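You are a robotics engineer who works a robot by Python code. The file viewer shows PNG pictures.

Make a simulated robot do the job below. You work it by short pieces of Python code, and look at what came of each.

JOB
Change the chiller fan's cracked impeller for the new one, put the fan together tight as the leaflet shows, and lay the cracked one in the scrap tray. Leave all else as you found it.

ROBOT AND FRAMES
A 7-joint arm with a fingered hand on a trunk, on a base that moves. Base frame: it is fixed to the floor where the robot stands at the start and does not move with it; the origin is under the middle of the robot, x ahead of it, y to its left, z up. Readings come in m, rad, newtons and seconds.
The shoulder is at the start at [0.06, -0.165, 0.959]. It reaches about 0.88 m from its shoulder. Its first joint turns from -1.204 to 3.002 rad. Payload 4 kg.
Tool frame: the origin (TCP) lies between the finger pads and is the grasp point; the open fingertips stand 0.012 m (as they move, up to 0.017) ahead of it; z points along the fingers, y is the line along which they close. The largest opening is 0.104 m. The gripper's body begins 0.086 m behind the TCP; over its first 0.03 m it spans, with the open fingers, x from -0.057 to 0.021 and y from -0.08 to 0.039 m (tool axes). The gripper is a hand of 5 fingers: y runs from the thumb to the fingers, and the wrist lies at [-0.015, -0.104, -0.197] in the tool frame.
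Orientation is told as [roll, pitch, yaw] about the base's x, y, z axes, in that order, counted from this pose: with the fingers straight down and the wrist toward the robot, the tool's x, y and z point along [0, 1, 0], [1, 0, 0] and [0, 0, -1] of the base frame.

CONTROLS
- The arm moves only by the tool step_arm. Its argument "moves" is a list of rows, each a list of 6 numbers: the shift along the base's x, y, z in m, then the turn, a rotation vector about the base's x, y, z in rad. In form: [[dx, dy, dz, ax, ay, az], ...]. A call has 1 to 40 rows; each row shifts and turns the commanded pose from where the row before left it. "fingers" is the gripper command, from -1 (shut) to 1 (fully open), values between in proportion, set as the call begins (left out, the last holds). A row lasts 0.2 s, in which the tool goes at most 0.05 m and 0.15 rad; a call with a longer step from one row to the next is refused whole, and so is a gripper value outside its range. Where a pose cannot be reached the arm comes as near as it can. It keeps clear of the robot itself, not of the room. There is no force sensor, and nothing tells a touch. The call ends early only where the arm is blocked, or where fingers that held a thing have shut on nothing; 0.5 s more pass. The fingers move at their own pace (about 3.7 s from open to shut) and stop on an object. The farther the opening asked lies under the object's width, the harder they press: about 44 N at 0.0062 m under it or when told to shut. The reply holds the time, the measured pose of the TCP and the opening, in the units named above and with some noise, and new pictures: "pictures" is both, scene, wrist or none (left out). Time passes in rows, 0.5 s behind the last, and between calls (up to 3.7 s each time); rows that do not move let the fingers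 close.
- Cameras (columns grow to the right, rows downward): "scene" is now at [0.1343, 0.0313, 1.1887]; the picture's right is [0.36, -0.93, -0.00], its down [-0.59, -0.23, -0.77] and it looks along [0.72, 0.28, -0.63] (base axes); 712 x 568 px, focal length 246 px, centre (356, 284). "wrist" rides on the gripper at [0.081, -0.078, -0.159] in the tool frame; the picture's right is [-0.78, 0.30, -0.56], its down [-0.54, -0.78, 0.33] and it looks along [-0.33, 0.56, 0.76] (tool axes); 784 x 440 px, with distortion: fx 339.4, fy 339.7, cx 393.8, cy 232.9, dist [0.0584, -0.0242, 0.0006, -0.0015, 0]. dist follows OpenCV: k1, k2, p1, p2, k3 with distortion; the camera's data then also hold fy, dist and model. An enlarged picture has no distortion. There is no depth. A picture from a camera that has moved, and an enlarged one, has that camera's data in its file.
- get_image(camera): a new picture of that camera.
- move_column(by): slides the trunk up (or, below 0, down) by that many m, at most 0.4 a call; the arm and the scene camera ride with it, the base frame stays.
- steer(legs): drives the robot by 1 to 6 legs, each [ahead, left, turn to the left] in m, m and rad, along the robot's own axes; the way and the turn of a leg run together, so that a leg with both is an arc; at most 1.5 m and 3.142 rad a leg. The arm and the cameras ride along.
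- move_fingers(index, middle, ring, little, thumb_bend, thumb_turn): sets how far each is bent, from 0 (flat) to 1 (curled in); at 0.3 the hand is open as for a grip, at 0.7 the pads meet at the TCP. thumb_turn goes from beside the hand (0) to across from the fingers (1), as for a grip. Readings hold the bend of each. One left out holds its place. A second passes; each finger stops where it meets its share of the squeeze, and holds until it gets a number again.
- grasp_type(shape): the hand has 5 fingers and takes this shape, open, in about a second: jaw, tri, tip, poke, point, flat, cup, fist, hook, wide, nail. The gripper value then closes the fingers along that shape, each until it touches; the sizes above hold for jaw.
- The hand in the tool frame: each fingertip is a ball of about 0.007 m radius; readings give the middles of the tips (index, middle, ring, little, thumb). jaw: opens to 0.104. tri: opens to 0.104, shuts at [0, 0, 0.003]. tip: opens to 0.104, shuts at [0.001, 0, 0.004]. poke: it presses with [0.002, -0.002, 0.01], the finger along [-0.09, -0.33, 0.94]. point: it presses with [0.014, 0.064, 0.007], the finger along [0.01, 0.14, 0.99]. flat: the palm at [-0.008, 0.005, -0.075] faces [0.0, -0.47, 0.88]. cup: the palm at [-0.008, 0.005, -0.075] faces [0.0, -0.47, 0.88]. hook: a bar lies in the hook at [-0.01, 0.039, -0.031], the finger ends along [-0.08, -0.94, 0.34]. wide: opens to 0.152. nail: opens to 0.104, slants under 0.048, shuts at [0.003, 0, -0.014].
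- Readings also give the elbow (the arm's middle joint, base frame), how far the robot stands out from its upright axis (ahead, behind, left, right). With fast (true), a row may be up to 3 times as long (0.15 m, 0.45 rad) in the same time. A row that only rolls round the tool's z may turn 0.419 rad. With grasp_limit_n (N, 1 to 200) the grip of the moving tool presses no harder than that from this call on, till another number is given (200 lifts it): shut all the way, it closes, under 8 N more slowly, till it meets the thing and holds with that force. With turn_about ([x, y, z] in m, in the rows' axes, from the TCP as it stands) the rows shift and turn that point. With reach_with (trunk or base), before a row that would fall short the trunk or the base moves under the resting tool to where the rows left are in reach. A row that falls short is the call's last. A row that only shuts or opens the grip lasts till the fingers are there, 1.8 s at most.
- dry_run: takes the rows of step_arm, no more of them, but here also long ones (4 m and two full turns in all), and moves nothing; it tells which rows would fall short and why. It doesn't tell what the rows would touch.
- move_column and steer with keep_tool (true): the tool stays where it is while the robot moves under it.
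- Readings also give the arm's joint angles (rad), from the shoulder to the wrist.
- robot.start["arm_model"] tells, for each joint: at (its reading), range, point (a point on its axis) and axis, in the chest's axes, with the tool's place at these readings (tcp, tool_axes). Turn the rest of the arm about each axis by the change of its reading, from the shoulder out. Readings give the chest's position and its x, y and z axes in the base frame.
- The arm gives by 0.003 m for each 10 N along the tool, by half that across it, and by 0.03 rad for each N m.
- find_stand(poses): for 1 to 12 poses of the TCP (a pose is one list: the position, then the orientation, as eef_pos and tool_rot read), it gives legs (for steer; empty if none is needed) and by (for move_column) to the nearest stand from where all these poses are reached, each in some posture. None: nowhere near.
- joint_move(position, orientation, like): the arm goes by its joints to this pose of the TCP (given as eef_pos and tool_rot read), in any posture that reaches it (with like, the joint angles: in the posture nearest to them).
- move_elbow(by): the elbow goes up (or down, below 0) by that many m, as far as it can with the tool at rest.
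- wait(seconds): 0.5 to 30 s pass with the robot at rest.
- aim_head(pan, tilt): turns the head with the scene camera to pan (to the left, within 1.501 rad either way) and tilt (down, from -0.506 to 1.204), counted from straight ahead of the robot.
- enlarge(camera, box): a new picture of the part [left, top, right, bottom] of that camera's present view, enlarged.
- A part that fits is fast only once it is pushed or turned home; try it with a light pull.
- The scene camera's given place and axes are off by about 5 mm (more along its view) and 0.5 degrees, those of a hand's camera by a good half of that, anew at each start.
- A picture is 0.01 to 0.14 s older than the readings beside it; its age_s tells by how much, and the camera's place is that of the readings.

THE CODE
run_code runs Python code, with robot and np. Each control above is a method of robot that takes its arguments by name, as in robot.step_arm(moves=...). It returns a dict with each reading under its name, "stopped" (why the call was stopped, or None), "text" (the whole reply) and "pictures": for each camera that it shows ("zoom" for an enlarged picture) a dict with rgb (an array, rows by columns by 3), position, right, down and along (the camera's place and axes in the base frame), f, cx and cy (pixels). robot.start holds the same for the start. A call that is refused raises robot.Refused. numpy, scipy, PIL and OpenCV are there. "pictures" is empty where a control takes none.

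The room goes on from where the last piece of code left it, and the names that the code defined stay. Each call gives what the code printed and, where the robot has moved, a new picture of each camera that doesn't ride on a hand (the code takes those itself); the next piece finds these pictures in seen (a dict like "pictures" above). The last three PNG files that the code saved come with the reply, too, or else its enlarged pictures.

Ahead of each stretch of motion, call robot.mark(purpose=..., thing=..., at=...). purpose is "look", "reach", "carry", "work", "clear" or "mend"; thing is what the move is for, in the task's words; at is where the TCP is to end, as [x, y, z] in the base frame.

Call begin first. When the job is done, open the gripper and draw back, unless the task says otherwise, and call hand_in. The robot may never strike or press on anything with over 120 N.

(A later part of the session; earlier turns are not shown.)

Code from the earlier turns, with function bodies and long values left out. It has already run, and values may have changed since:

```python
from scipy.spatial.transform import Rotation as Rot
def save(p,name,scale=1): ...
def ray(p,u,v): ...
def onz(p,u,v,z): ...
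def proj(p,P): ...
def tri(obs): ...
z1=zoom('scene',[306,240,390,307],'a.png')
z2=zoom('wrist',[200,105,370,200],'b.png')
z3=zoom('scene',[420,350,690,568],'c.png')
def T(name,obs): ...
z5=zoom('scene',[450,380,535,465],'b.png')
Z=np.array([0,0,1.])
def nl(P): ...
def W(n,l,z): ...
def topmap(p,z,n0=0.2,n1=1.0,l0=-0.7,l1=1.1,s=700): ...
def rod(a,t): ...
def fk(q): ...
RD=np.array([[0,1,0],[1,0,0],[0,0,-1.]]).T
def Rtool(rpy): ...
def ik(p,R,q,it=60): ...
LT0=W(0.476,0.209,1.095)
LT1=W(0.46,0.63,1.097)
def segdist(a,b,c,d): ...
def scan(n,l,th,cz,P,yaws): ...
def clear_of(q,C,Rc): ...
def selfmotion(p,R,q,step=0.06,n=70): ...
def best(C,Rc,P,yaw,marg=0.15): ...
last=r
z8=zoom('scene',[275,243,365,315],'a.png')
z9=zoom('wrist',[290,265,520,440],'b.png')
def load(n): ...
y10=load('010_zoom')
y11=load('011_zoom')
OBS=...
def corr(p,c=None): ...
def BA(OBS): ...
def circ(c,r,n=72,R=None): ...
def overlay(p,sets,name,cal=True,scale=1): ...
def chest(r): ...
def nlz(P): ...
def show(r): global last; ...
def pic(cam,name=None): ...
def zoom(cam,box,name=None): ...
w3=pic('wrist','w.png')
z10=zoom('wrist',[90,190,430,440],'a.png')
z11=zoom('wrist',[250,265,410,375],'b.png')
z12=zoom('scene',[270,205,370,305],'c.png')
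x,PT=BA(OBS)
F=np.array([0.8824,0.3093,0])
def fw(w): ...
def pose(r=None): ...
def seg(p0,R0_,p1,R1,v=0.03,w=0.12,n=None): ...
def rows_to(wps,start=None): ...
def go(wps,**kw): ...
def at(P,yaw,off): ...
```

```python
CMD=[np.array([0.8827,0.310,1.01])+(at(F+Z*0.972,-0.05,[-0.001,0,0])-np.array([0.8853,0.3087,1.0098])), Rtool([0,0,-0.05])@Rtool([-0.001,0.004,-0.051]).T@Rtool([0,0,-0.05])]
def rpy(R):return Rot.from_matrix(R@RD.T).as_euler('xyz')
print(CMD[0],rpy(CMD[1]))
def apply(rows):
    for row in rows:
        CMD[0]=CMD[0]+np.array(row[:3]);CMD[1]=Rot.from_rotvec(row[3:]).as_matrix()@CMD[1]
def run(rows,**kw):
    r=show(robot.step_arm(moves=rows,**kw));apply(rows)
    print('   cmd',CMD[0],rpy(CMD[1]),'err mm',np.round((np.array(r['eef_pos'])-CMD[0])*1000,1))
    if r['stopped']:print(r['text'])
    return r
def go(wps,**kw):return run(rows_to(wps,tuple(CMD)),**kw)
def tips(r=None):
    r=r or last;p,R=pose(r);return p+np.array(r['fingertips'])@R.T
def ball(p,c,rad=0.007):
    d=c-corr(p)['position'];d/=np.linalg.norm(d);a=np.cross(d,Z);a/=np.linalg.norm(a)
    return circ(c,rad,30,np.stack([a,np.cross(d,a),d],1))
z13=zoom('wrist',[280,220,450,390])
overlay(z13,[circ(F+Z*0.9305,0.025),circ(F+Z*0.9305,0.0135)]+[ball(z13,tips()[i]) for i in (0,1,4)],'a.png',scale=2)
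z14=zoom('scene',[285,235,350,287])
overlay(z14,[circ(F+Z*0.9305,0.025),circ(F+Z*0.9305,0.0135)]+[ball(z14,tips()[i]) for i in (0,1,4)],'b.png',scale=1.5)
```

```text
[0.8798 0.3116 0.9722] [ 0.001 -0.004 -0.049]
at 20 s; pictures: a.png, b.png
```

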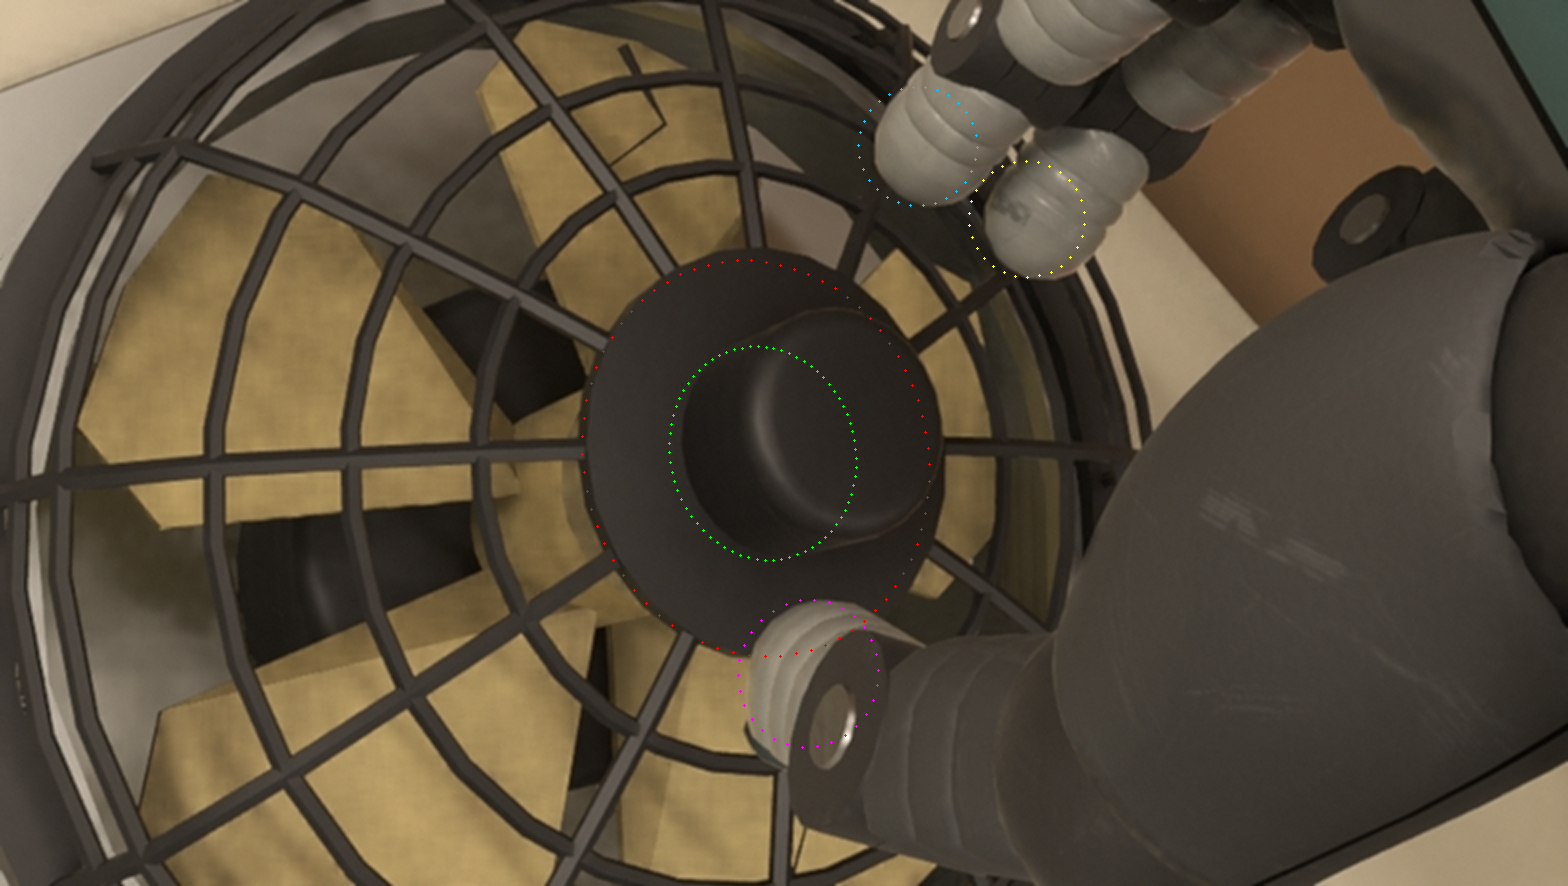

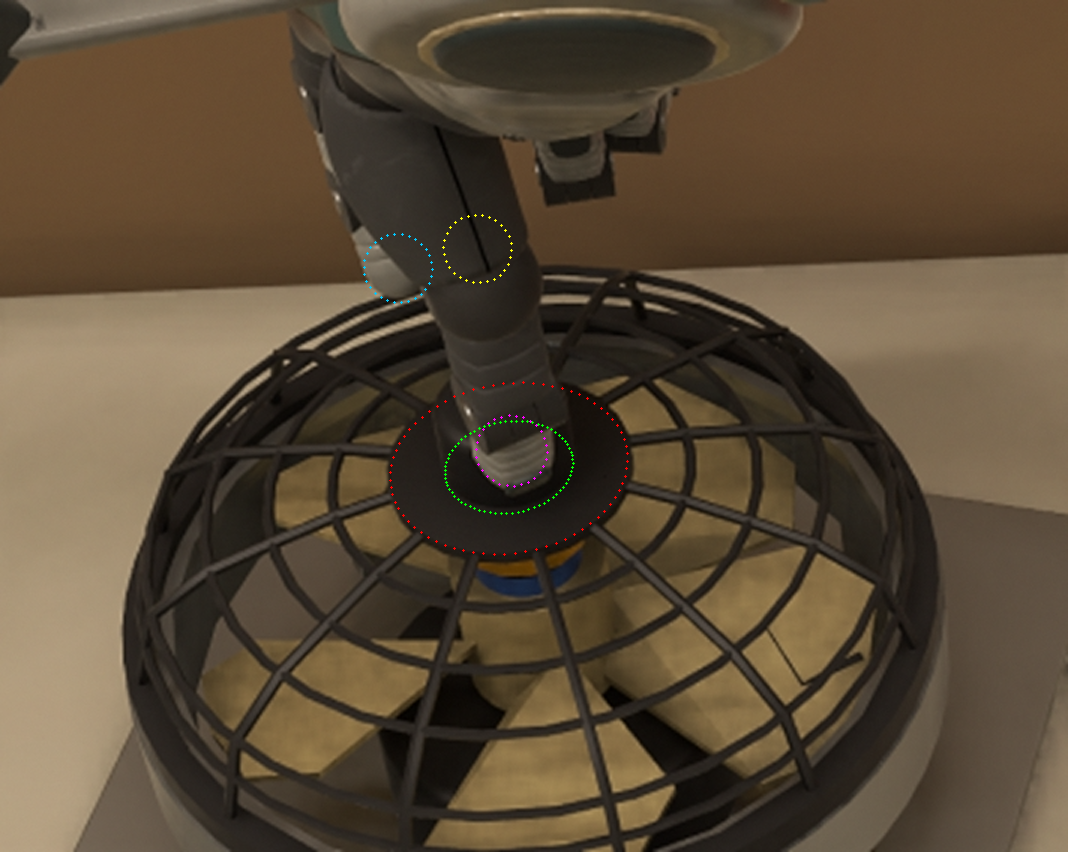

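```python
F=np.array([0.8824,0.3093,0])
r=go([(at(F+Z*0.962,-0.05,[0,0.001,0]),-0.05,0.006),(at(F+Z*0.944,-0.05,[0,0.001,0]),-0.05,0.006)])
ZR=[[0.]*6]
r=run(ZR,fingers=-1,grasp_limit_n=30)
z15=zoom('wrist',[200,140,520,440],'a.png')
z16=zoom('scene',[280,240,360,304],'b.png')
```

```text
t 21.4 stop None pos [0.8806, 0.3081, 0.9441] rot [0.001, 0.004, -0.051] w 0.0448
   q [1.532, 0.796, -2.142, 1.314, 0.929, -0.661, 1.351] elbow [0.48  0.323 1.317] clr 0.150 chest [0.1645, 0.432, 1.3375]
   bend [0.52, 0.53, 0.95, 0.96, 0.54, 1.0] tips [[0.0087, 0.03, 0.0041], [-0.0083, 0.03, 0.0043], [-0.0248, -0.007, -0.0555], [-0.0355, -0.008, -0.0616], [0.0005, -0.0309, 0.0028]]
   cmd [0.8814 0.3093 0.944 ] [ 0.    0.   -0.05] err mm [-0.8 -1.2  0.1]
t 23.6 stop None pos [0.8797, 0.3085, 0.9435] rot [-0.001, 0.002, -0.051] w 0.0187
   q [1.531, 0.796, -2.142, 1.312, 0.923, -0.66, 1.354] elbow [0.479 0.322 1.317] clr 0.149 chest [0.1641, 0.4322, 1.3375]
   bend [0.62, 0.61, 0.99, 1.0, 0.64, 1.0] tips [[0.0088, 0.0179, 0.0026], [-0.0082, 0.0185, 0.0036], [-0.0252, -0.0068, -0.061], [-0.0356, -0.0073, -0.0667], [0.0013, -0.0137, 0.0013]]
   cmd [0.8814 0.3093 0.944 ] [ 0.    0.   -0.05] err mm [-1.7 -0.8 -0.5]
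at 24 s; pictures: scene, a.png, b.png
```

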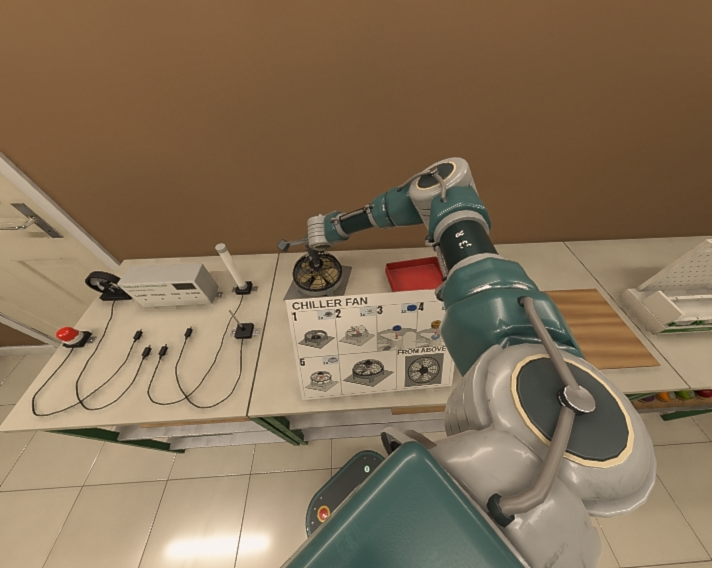

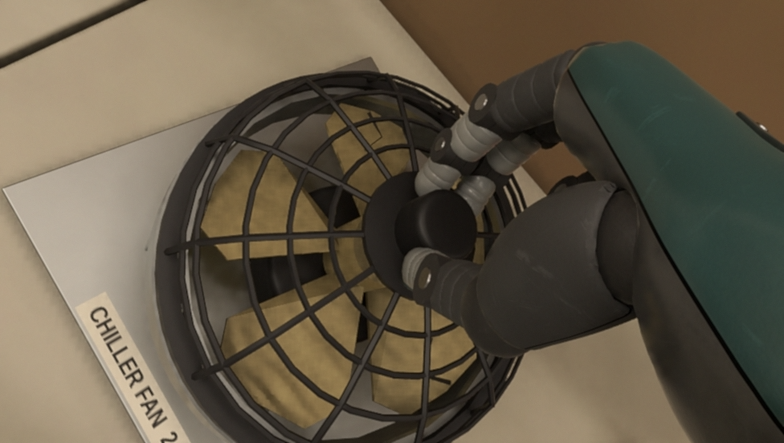

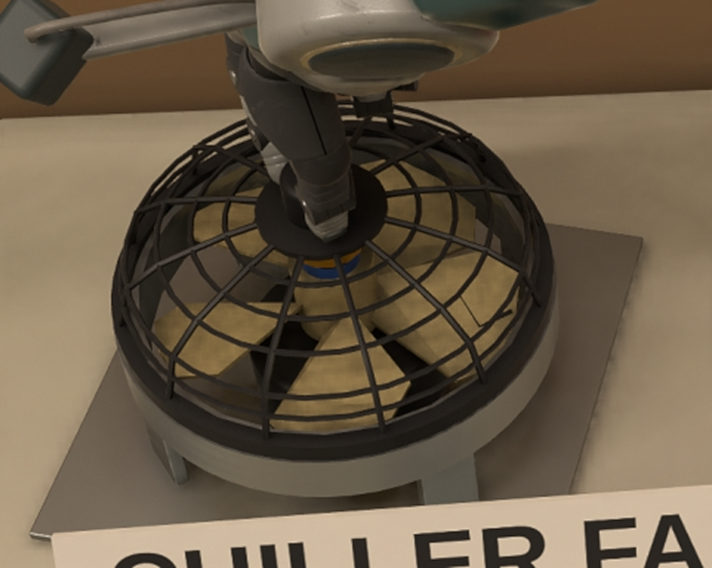

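```python
G_grip=(CMD[0].copy(),dict(last))
robot.mark(purpose='work',thing='fan guard',at=[0.8814,0.3093,0.959])
r=go([(CMD[0]+Z*0.015,-0.05,0.003)])
z17=zoom('wrist',[200,140,520,440],'a.png')
z18=zoom('scene',[280,240,360,304],'b.png')
```

```text
t 25.2 stop None pos [0.8814, 0.3087, 0.9594] rot [0.001, 0.004, -0.051] w 0.0183
   q [1.559, 0.813, -2.133, 1.34, 0.946, -0.686, 1.328] elbow [0.477 0.317 1.324] clr 0.158 chest [0.1645, 0.432, 1.3375]
   bend [0.62, 0.61, 1.0, 1.0, 0.64, 1.0] tips [[0.0088, 0.0179, 0.0026], [-0.0082, 0.0185, 0.0036], [-0.0245, -0.0033, -0.066], [-0.0374, -0.0059, -0.0716], [0.0013, -0.0137, 0.0013]]
   cmd [0.8814 0.3093 0.959 ] [ 0.    0.   -0.05] err mm [-0.  -0.6  0.4]
at 25 s; pictures: scene, a.png, b.png
```

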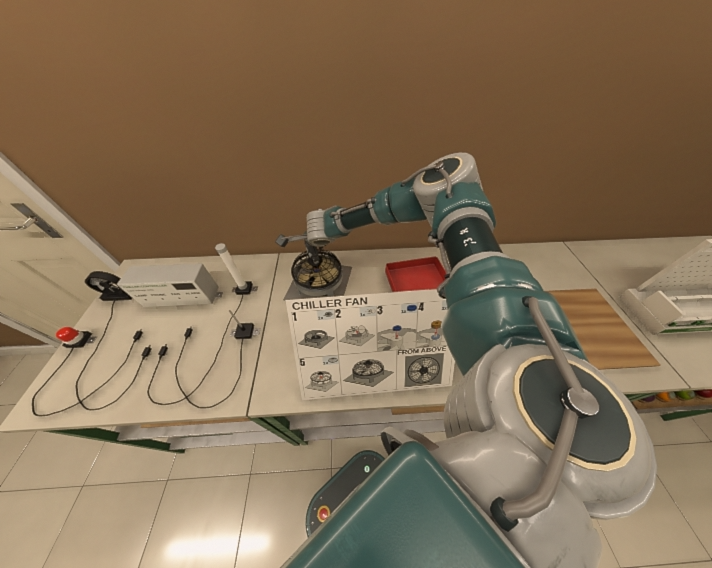

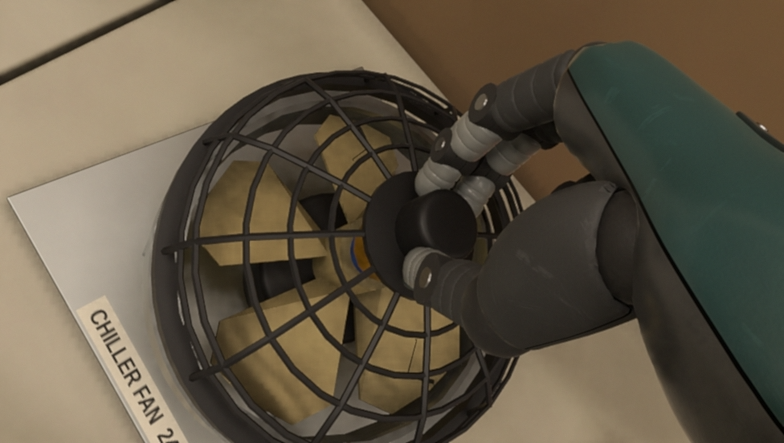

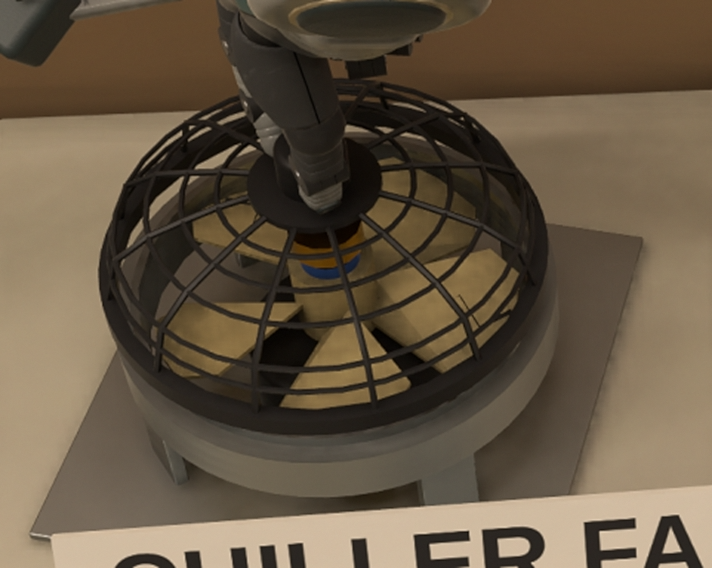

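```python
def sim(rows,verbose=True,step=2):
    C,Rc=chest(last);q=np.array(last['joint angles']);p=CMD[0].copy();R=CMD[1].copy();mn=9
    for i,row in enumerate(rows):
        p=p+np.array(row[:3]);R=Rot.from_rotvec(row[3:]).as_matrix()@R
        q,ok=ik(Rc.T@(p-C),Rc.T@R,q);c,E=clear_of(q,C,Rc)
        cam=p+R@np.array([0.081,-0.078,-0.159]);cc=segdist(cam,cam,LT0,LT1);mn=min(mn,c)
        if verbose and (i%step==0 or i==len(rows)-1 or not ok):print(i,ok,nlz(p),np.round(q,2),'clr %.3f cam %.3f'%(c,cc),nlz(E))
    return mn
GP=W(0.44,-0.245,0)
wps=[(CMD[0]*[1,1,0]+Z*1.01,-0.05,0.02),(W(0.71,0.53,1.05),-0.12,0.03),(W(0.69,0.25,1.06),-0.5,0.04),(W(0.61,-0.02,1.04),-0.9,0.04),(W(0.47,-0.21,0.99),-1.2,0.04),(GP+Z*0.94,-1.25,0.02)]
rows=rows_to(wps,tuple(CMD));print(len(rows));sim(rows)
print(robot.dry_run(moves=rows)['text'])
overlay(z18,[circ(F+Z*0.8965,0.0885),circ(F+Z*0.9455,0.025),circ(F+Z*0.8815,0.0885),circ(F+Z*0.858,0.0885)],'b.png',scale=2)
```

```text
33
0 True [0.717 0.599 0.976] [ 1.6   0.83 -2.13  1.36  0.97 -0.71  1.3 ] clr 0.169 cam 0.164 [0.483 0.311 1.331]
2 True [0.717 0.599 1.01 ] [ 1.67  0.85 -2.12  1.41  1.03 -0.76  1.25] clr 0.190 cam 0.175 [0.481 0.301 1.348]
4 True [0.712 0.553 1.037] [ 1.75  0.99 -2.14  1.54  1.02 -0.82  1.24] clr 0.202 cam 0.184 [0.469 0.256 1.36 ]
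6 True [0.707 0.495 1.051] [ 1.81  1.14 -2.16  1.64  0.99 -0.87  1.23] clr 0.205 cam 0.190 [0.448 0.207 1.362]
8 True [0.702 0.425 1.054] [ 1.86  1.32 -2.17  1.71  0.96 -0.91  1.21] clr 0.199 cam 0.191 [0.418 0.157 1.354]
10 True [0.698 0.355 1.056] [ 1.9   1.49 -2.17  1.75  0.94 -0.95  1.15] clr 0.192 cam 0.193 [0.381 0.116 1.34 ]
12 True [0.692 0.285 1.059] [ 1.94  1.64 -2.15  1.74  0.94 -0.98  1.06] clr 0.185 cam 0.195 [0.342 0.084 1.323]
14 True [0.68  0.216 1.058] [ 1.95  1.79 -2.11  1.73  0.93 -1.    0.98] clr 0.176 cam 0.190 [0.302 0.061 1.305]
16 True [0.66  0.149 1.053] [ 1.95  1.93 -2.06  1.71  0.92 -1.01  0.91] clr 0.167 cam 0.177 [0.261 0.045 1.289]
18 True [0.64  0.081 1.048] [ 1.94  2.04 -2.01  1.66  0.93 -1.    0.84] clr 0.182 cam 0.168 [0.227 0.037 1.279]
20 True [0.62  0.014 1.043] [ 1.93  2.11 -1.97  1.56  0.96 -0.97  0.76] clr 0.216 cam 0.178 [0.202 0.033 1.273]
22 True [ 0.59  -0.047  1.033] [ 1.92  2.19 -1.94  1.48  0.98 -0.93  0.7 ] clr 0.250 cam 0.198 [0.178 0.03  1.268]
24 True [ 0.55  -0.101  1.019] [ 1.91  2.27 -1.93  1.4   1.   -0.88  0.64] clr 0.283 cam 0.224 [0.151 0.03  1.262]
26 True [ 0.51  -0.156  1.004] [ 1.91  2.32 -1.93  1.29  1.05 -0.83  0.56] clr 0.322 cam 0.263 [0.134 0.032 1.257]
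28 True [ 0.47 -0.21  0.99] [ 1.93  2.34 -1.93  1.13  1.12 -0.78  0.44] clr 0.359 cam 0.312 [0.129 0.033 1.251]
30 True [ 0.455 -0.227  0.965] [ 1.99  2.34 -1.97  1.03  1.14 -0.72  0.38] clr 0.363 cam 0.326 [0.133 0.037 1.239]
32 True [ 0.44  -0.245  0.94 ] [ 2.05  2.33 -2.02  0.9   1.18 -0.67  0.29] clr 0.365 cam 0.343 [0.141 0.041 1.226]
every row is in reach
fingertips at the last pose, as now bent (base frame): [[0.341, -0.398, 0.938], [0.325, -0.404, 0.937], [0.302, -0.388, 1.007], [0.29, -0.39, 1.012], [0.323, -0.37, 0.939]]
at 25 s; pictures: scene, b.png
```

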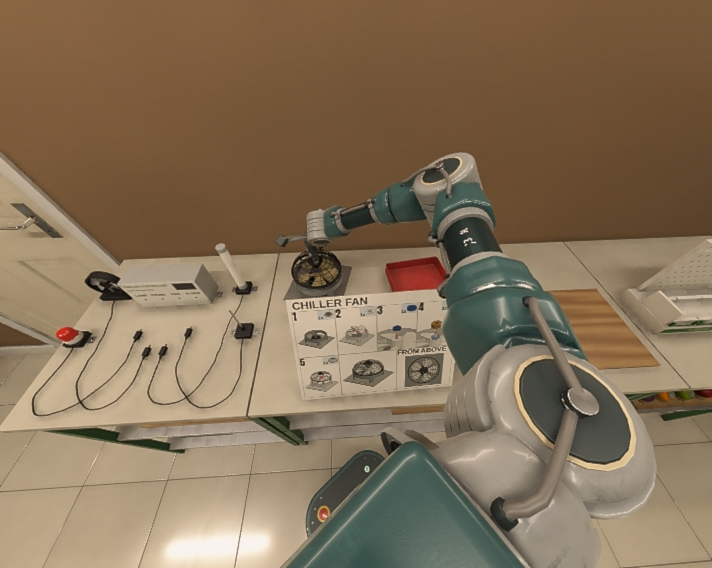

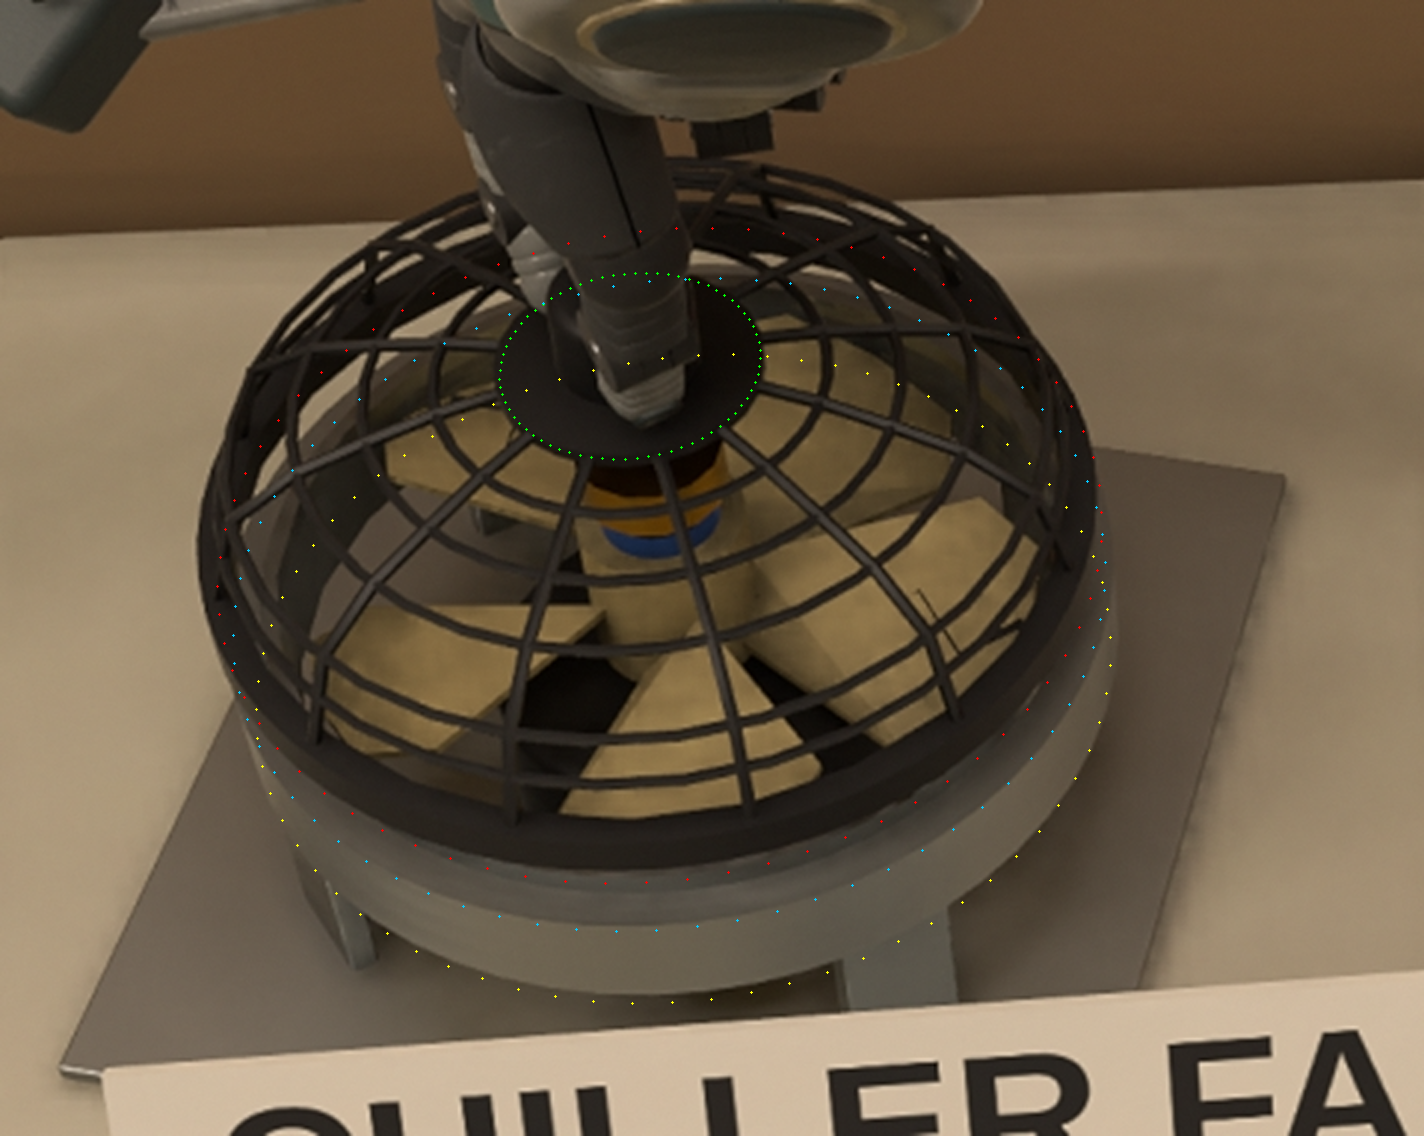

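```python
def smooth(rows,k=(0.25,0.5,0.25)):
    A=np.array(rows);return np.stack([np.convolve(A[:,i],k) for i in range(6)],1).tolist()
def flow(wps,**kw):return run(smooth(rows_to(wps,tuple(CMD))),**kw)
robot.mark(purpose='carry',thing='fan guard',at=list(map(float,GP+Z*0.891)))
wps[-1]=(GP+Z*0.925,-1.25,0.02)
r=flow(wps)
w5=pic('wrist','w.png')
z19=zoom('scene',[280,240,360,304],'b.png')
z20=zoom('scene',[303,252,335,278],'c.png')
```

```text
t 33.4 stop None pos [0.3269, -0.3824, 0.9276] rot [0.002, 0.001, -1.246] w 0.0183
   q [2.058, 2.321, -2.077, 0.888, 1.203, -0.634, 0.305] elbow [0.141 0.041 1.225] clr 0.366 chest [0.1591, 0.4285, 1.3379]
   bend [0.62, 0.61, 1.0, 1.0, 0.64, 1.0] tips [[0.0079, 0.0175, 0.0041], [-0.009, 0.0187, 0.0045], [-0.0245, -0.0033, -0.066], [-0.0374, -0.0059, -0.0716], [0.0001, -0.0145, 0.0015]]
   cmd [ 0.3263 -0.3836  0.925 ] [ 0.    0.   -1.25] err mm [0.6 1.2 2.6]
at 33 s; pictures: scene, w.png, b.png, c.png
```

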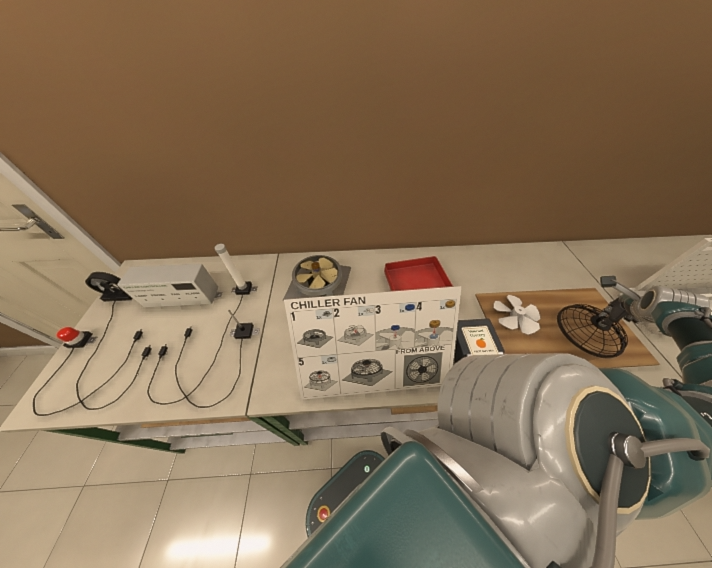

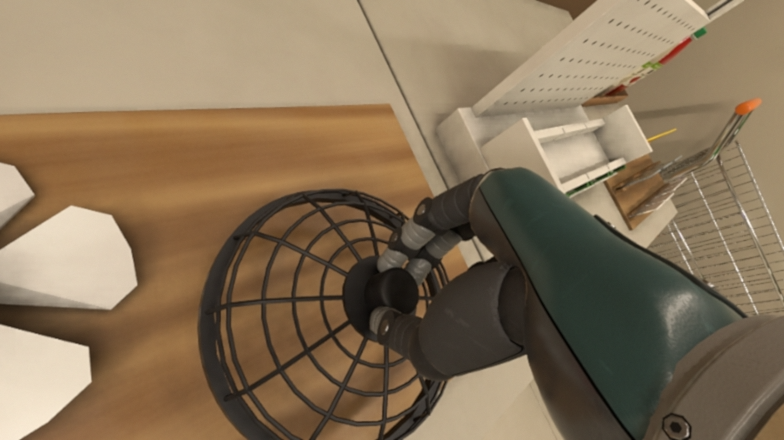

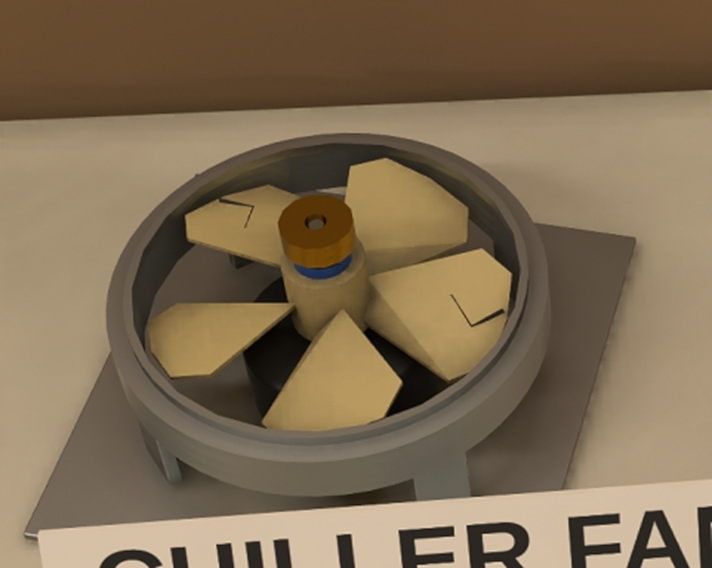

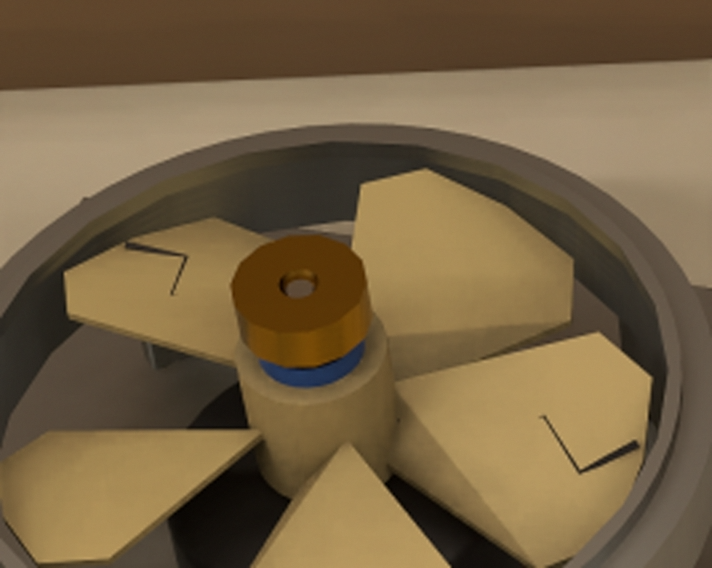

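```python
z21=zoom('scene',[545,270,665,366])
z22=zoom('scene',[485,285,555,341],'c.png')
p,R=pose()
print(tri([(corr(w5),390,104),(corr(z3),628,338)]))
sets=[circ(p-Z*0.060+R@[0,0.002,0],0.0885),circ(p-Z*0.0135+R@[0,0.002,0],0.025)]
overlay(z21,sets,'a.png',scale=1.5);overlay(w5,sets,'b.png',scale=2)
```

```text
(array([ 0.4413, -0.6209,  0.8259]), [0.0010306882123741425, 0.0010306882123742684])
at 33 s; pictures: c.png, a.png, b.png
```

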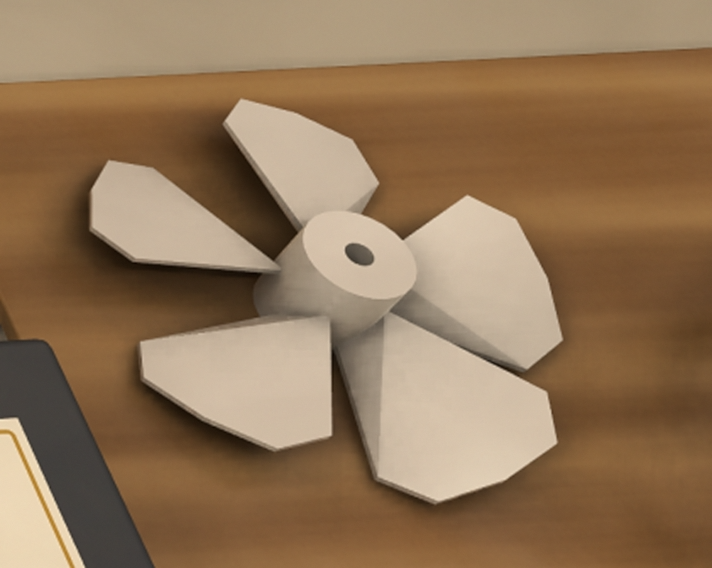

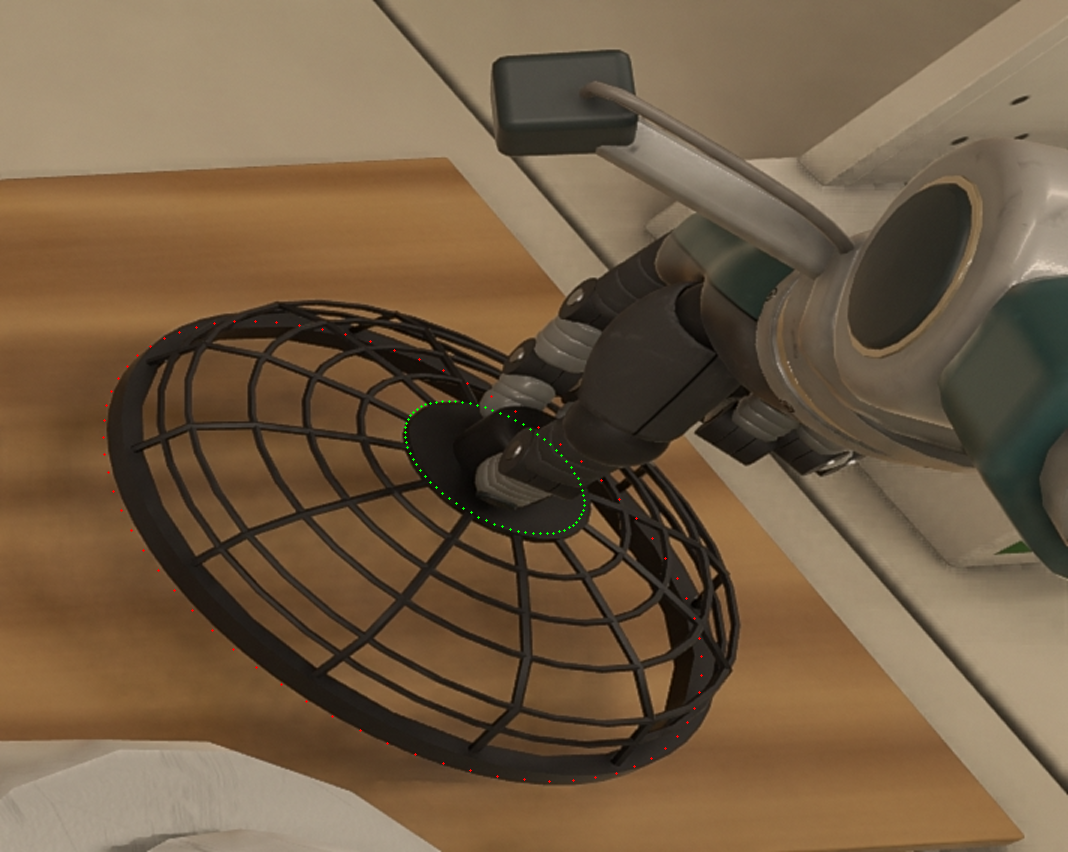

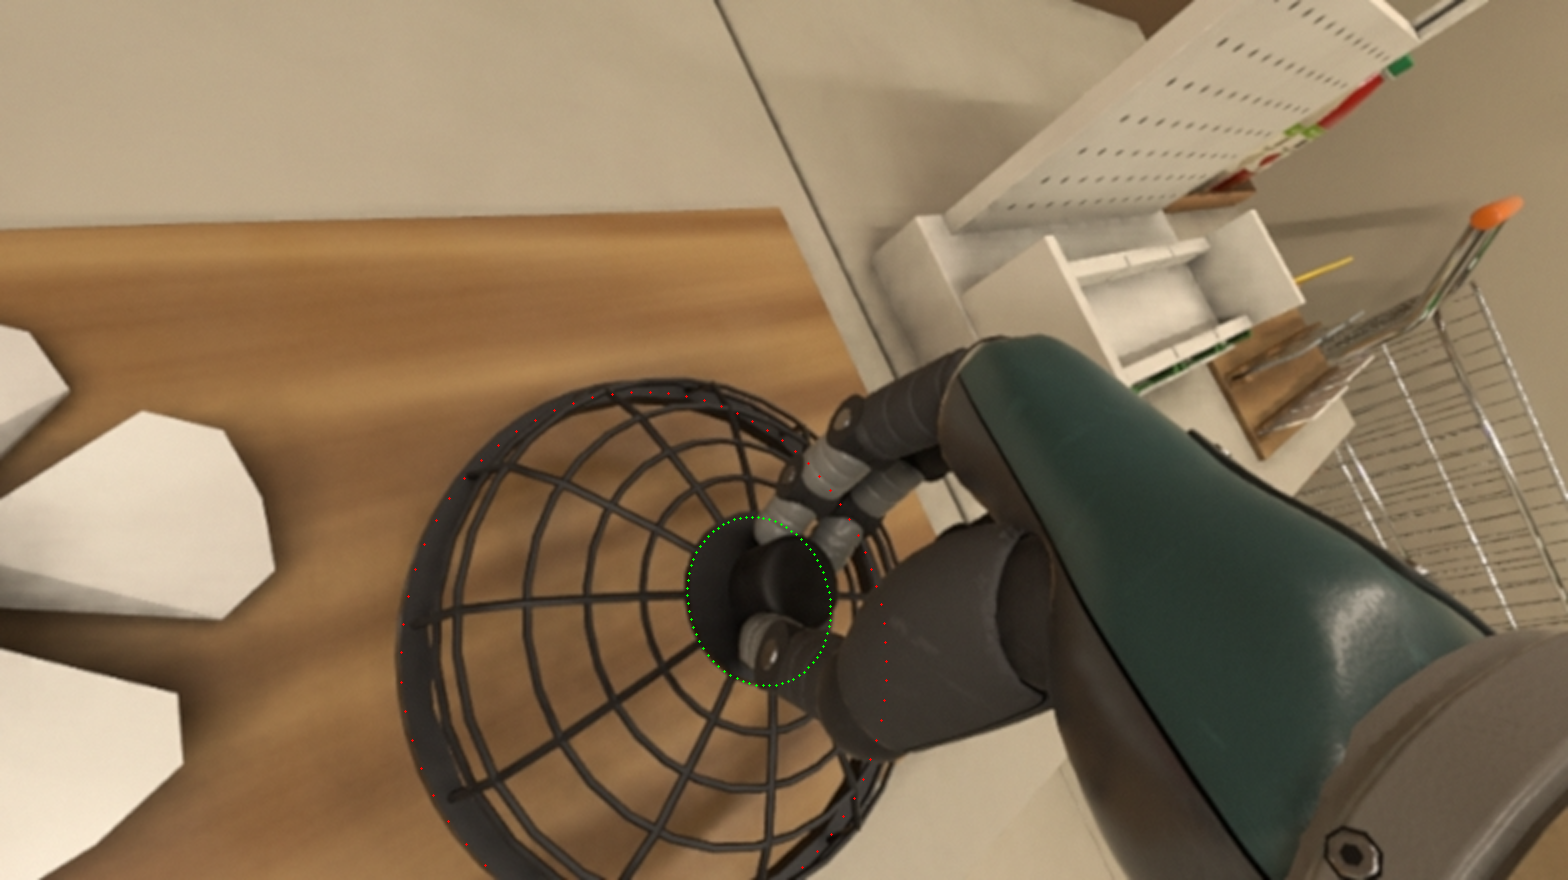

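```python
OBS['boardBR']=[(w5,390,104),(z3,628,338),(z21,298,104.7)]
OBS['bl1']=[(w5,71.3,205.3),(z22,468,195),(z5,547,262),(y11,368,120)]
OBS['bl2']=[(w5,137,284),(z22,562,339),(z5,541,410),(y11,415,196)]
OBS['bl3']=[(w5,89,346.5),(z22,547,392),(z5,463,411),(y11,381,213)]
OBS['hub']+=[(z22,359,254)]
x,PT=BA(OBS);CAL={'s':x[:6],'w':x[6:12]}
```

```text
rms 0.7422050640507832
[-0.0085 -0.003  -0.0006 -0.0045  0.0019 -0.0023 -0.0007 -0.0035  0.0072
  0.001   0.0003 -0.0017]
[0.0013 0.001  0.0011 0.0008 0.0022 0.0018 0.001  0.001  0.0016 0.0019
 0.0012 0.0019]
knob [0.8832 0.3084 0.9515] [0.001  0.001  0.0027] [0.7191 0.5984]
plateBR [0.9083 0.1628 0.8271] [0.0024 0.0012 0.0036] [0.7937 0.4707]
plateFL [0.8595 0.4535 0.8259] [0.0012 0.001  0.0034] [0.6462 0.7259]
tableBL [1.1045 0.4117 0.8246] [0.004  0.0013 0.0045] [0.8902 0.7726]
leafTL [0.6492 0.4355 1.089 ] [0.0012 0.0009 0.0027] [0.4554 0.6354]
leafTR [0.5152 0.0384 1.0887] [0.0012 0.0009 0.0026] [0.4691 0.2165]
leafBR [0.3761 0.0875 0.824 ] [0.0015 0.0009 0.0037] [0.3216 0.2137]
leafBL [0.5078 0.4838 0.8268] [0.0013 0.0016 0.0031] [0.3061 0.631 ]
hub [ 0.4697 -0.2553  0.8654] [0.0012 0.0011 0.0028] [ 0.5294 -0.0745]
boardFL [ 0.3255 -0.0955  0.832 ] [0.0017 0.001  0.0043] [0.3383 0.0246]
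boardBL [ 0.5946 -0.1958  0.8325] [0.0031 0.0016 0.0038] [0.6255 0.025 ]
peg [ 0.3503 -0.1728  0.8442] [0.002  0.0016 0.0046] [ 0.3886 -0.0391]
trayBL [0.8344 0.0518 0.8672] [0.0022 0.0012 0.0031] [0.7634 0.3409]
trayBR [ 0.7971 -0.1497  0.86  ] [0.0028 0.0014 0.0037] [0.799  0.1391]
disc [0.8824 0.3086 0.9327] [0.0011 0.001  0.0028] [0.7184 0.5982]
plateBL [1.0412 0.3286 0.8092] [0.0057 0.0022 0.0089] [0.86   0.6726]
boardBR [ 0.4404 -0.6188  0.8299] [0.0016 0.0029 0.0034] [ 0.6293 -0.4253]
bl1 [ 0.4763 -0.3197  0.8526] [0.0012 0.0009 0.0028] [ 0.5582 -0.1325]
bl2 [ 0.4258 -0.3162  0.8377] [0.0011 0.0009 0.0029] [ 0.5096 -0.147 ]
bl3 [ 0.4107 -0.2817  0.8521] [0.001  0.0008 0.0027] [ 0.4833 -0.1199]
at 33 s; pictures: none, as the robot has not moved
```

```python
r=go([(GP+Z*0.897,-1.25,0.01),(GP+Z*0.888,-1.25,0.003)])
z23=zoom('scene',[545,270,665,366],'a.png')
w6=pic('wrist');save(w6,'b.png',2)
```

```text
t 35.2 stop None pos [0.326, -0.3849, 0.8896] rot [-0.001, 0.0, -1.244] w 0.0184
   q [2.19, 2.304, -2.157, 0.757, 1.218, -0.576, 0.213] elbow [0.162 0.052 1.203] clr 0.351 chest [0.1591, 0.4291, 1.3397]
   bend [0.62, 0.62, 1.0, 1.0, 0.64, 1.0] tips [[0.0079, 0.0175, 0.0041], [-0.0084, 0.0186, 0.0038], [-0.0245, -0.0033, -0.066], [-0.0374, -0.0059, -0.0716], [-0.0014, -0.0157, 0.0013]]
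   cmd [ 0.3263 -0.3836  0.888 ] [ 0.    0.   -1.25] err mm [-0.3 -1.3  1.6]
at 35 s; pictures: scene, a.png, b.png
```

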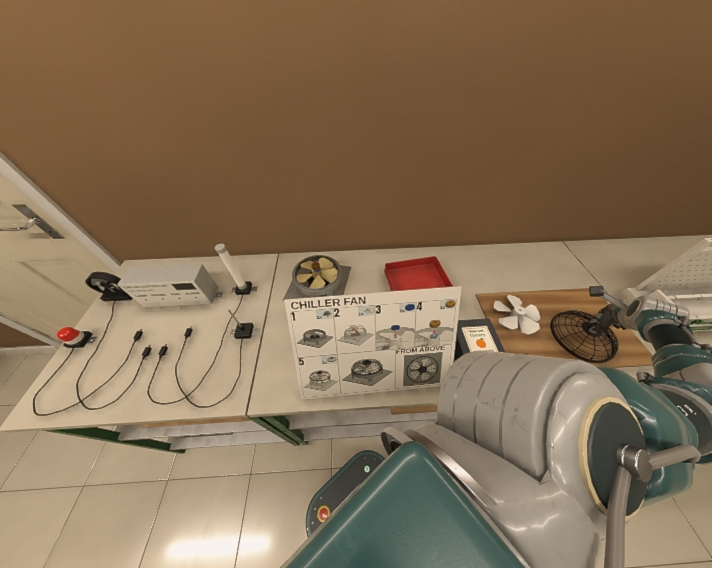

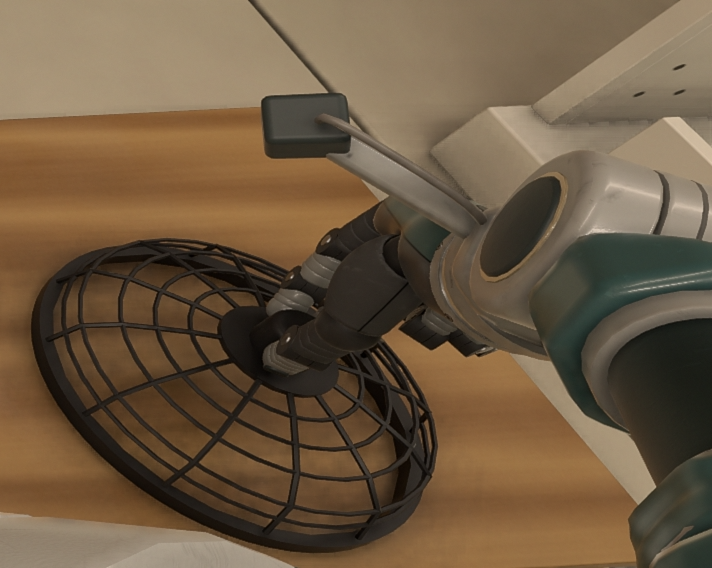

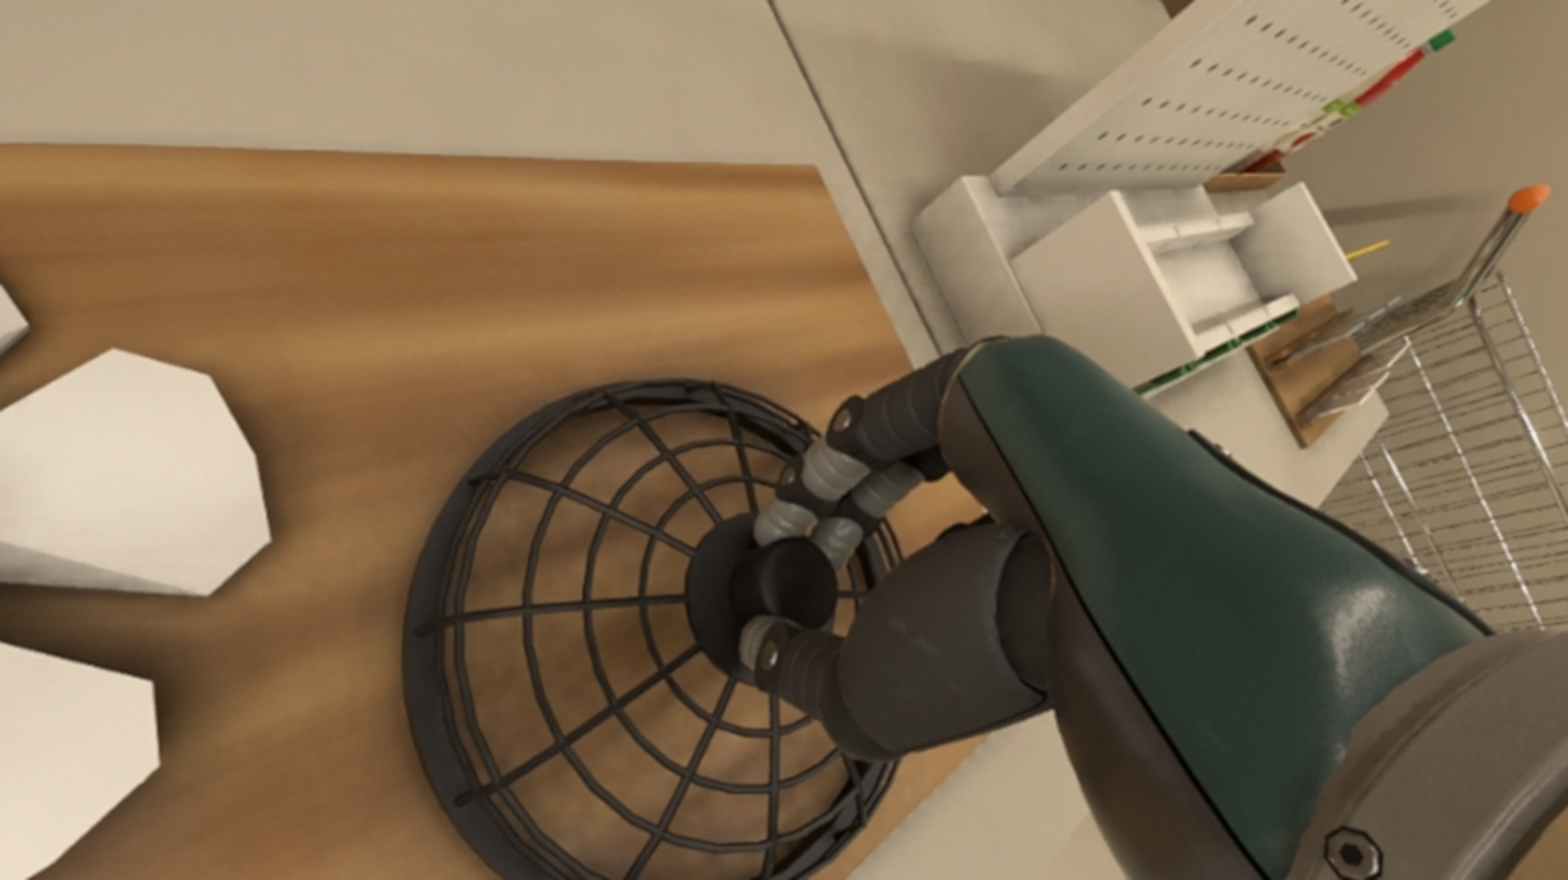

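```python
G_down=(CMD[0].copy(),dict(last))
robot.mark(purpose='clear',thing='fan guard',at=list(map(float,GP+Z*0.93)))
r=run(ZR,fingers=fw(0.046))
w7=pic('wrist');z24=zoom('wrist',[280,220,450,390]);G_rel=dict(last)
F=np.array([0.8826,0.3086,0])
def stack(F,zh=0.9005):
    return [circ(F+Z*0.9235,0.015),circ(F+Z*0.9235,0.0042,24),circ(F+Z*0.909,0.015),circ(F+Z*zh,0.012),circ(F+Z*zh,0.017)]
overlay(z20,stack(F),'a.png',scale=2)
overlay(z19,[circ(F+Z*0.885,0.0885),circ(F+Z*0.891,0.080),circ(F+Z*0.861,0.0885)],'b.png',scale=2)
```

```text
t 36.9 stop None pos [0.3263, -0.3849, 0.8891] rot [0.001, 0.003, -1.246] w 0.0466
   q [2.192, 2.304, -2.157, 0.756, 1.22, -0.578, 0.209] elbow [0.162 0.052 1.203] clr 0.350 chest [0.1597, 0.4289, 1.3381]
   bend [0.52, 0.52, 0.95, 0.96, 0.52, 1.0] tips [[0.0079, 0.0297, 0.0041], [-0.0089, 0.0293, 0.0041], [-0.0249, -0.0058, -0.0558], [-0.0357, -0.0092, -0.0614], [0.0003, -0.0309, 0.0026]]
   cmd [ 0.3263 -0.3836  0.888 ] [ 0.    0.   -1.25] err mm [ 0.  -1.3  1.1]
at 37 s; pictures: scene, a.png, b.png
```

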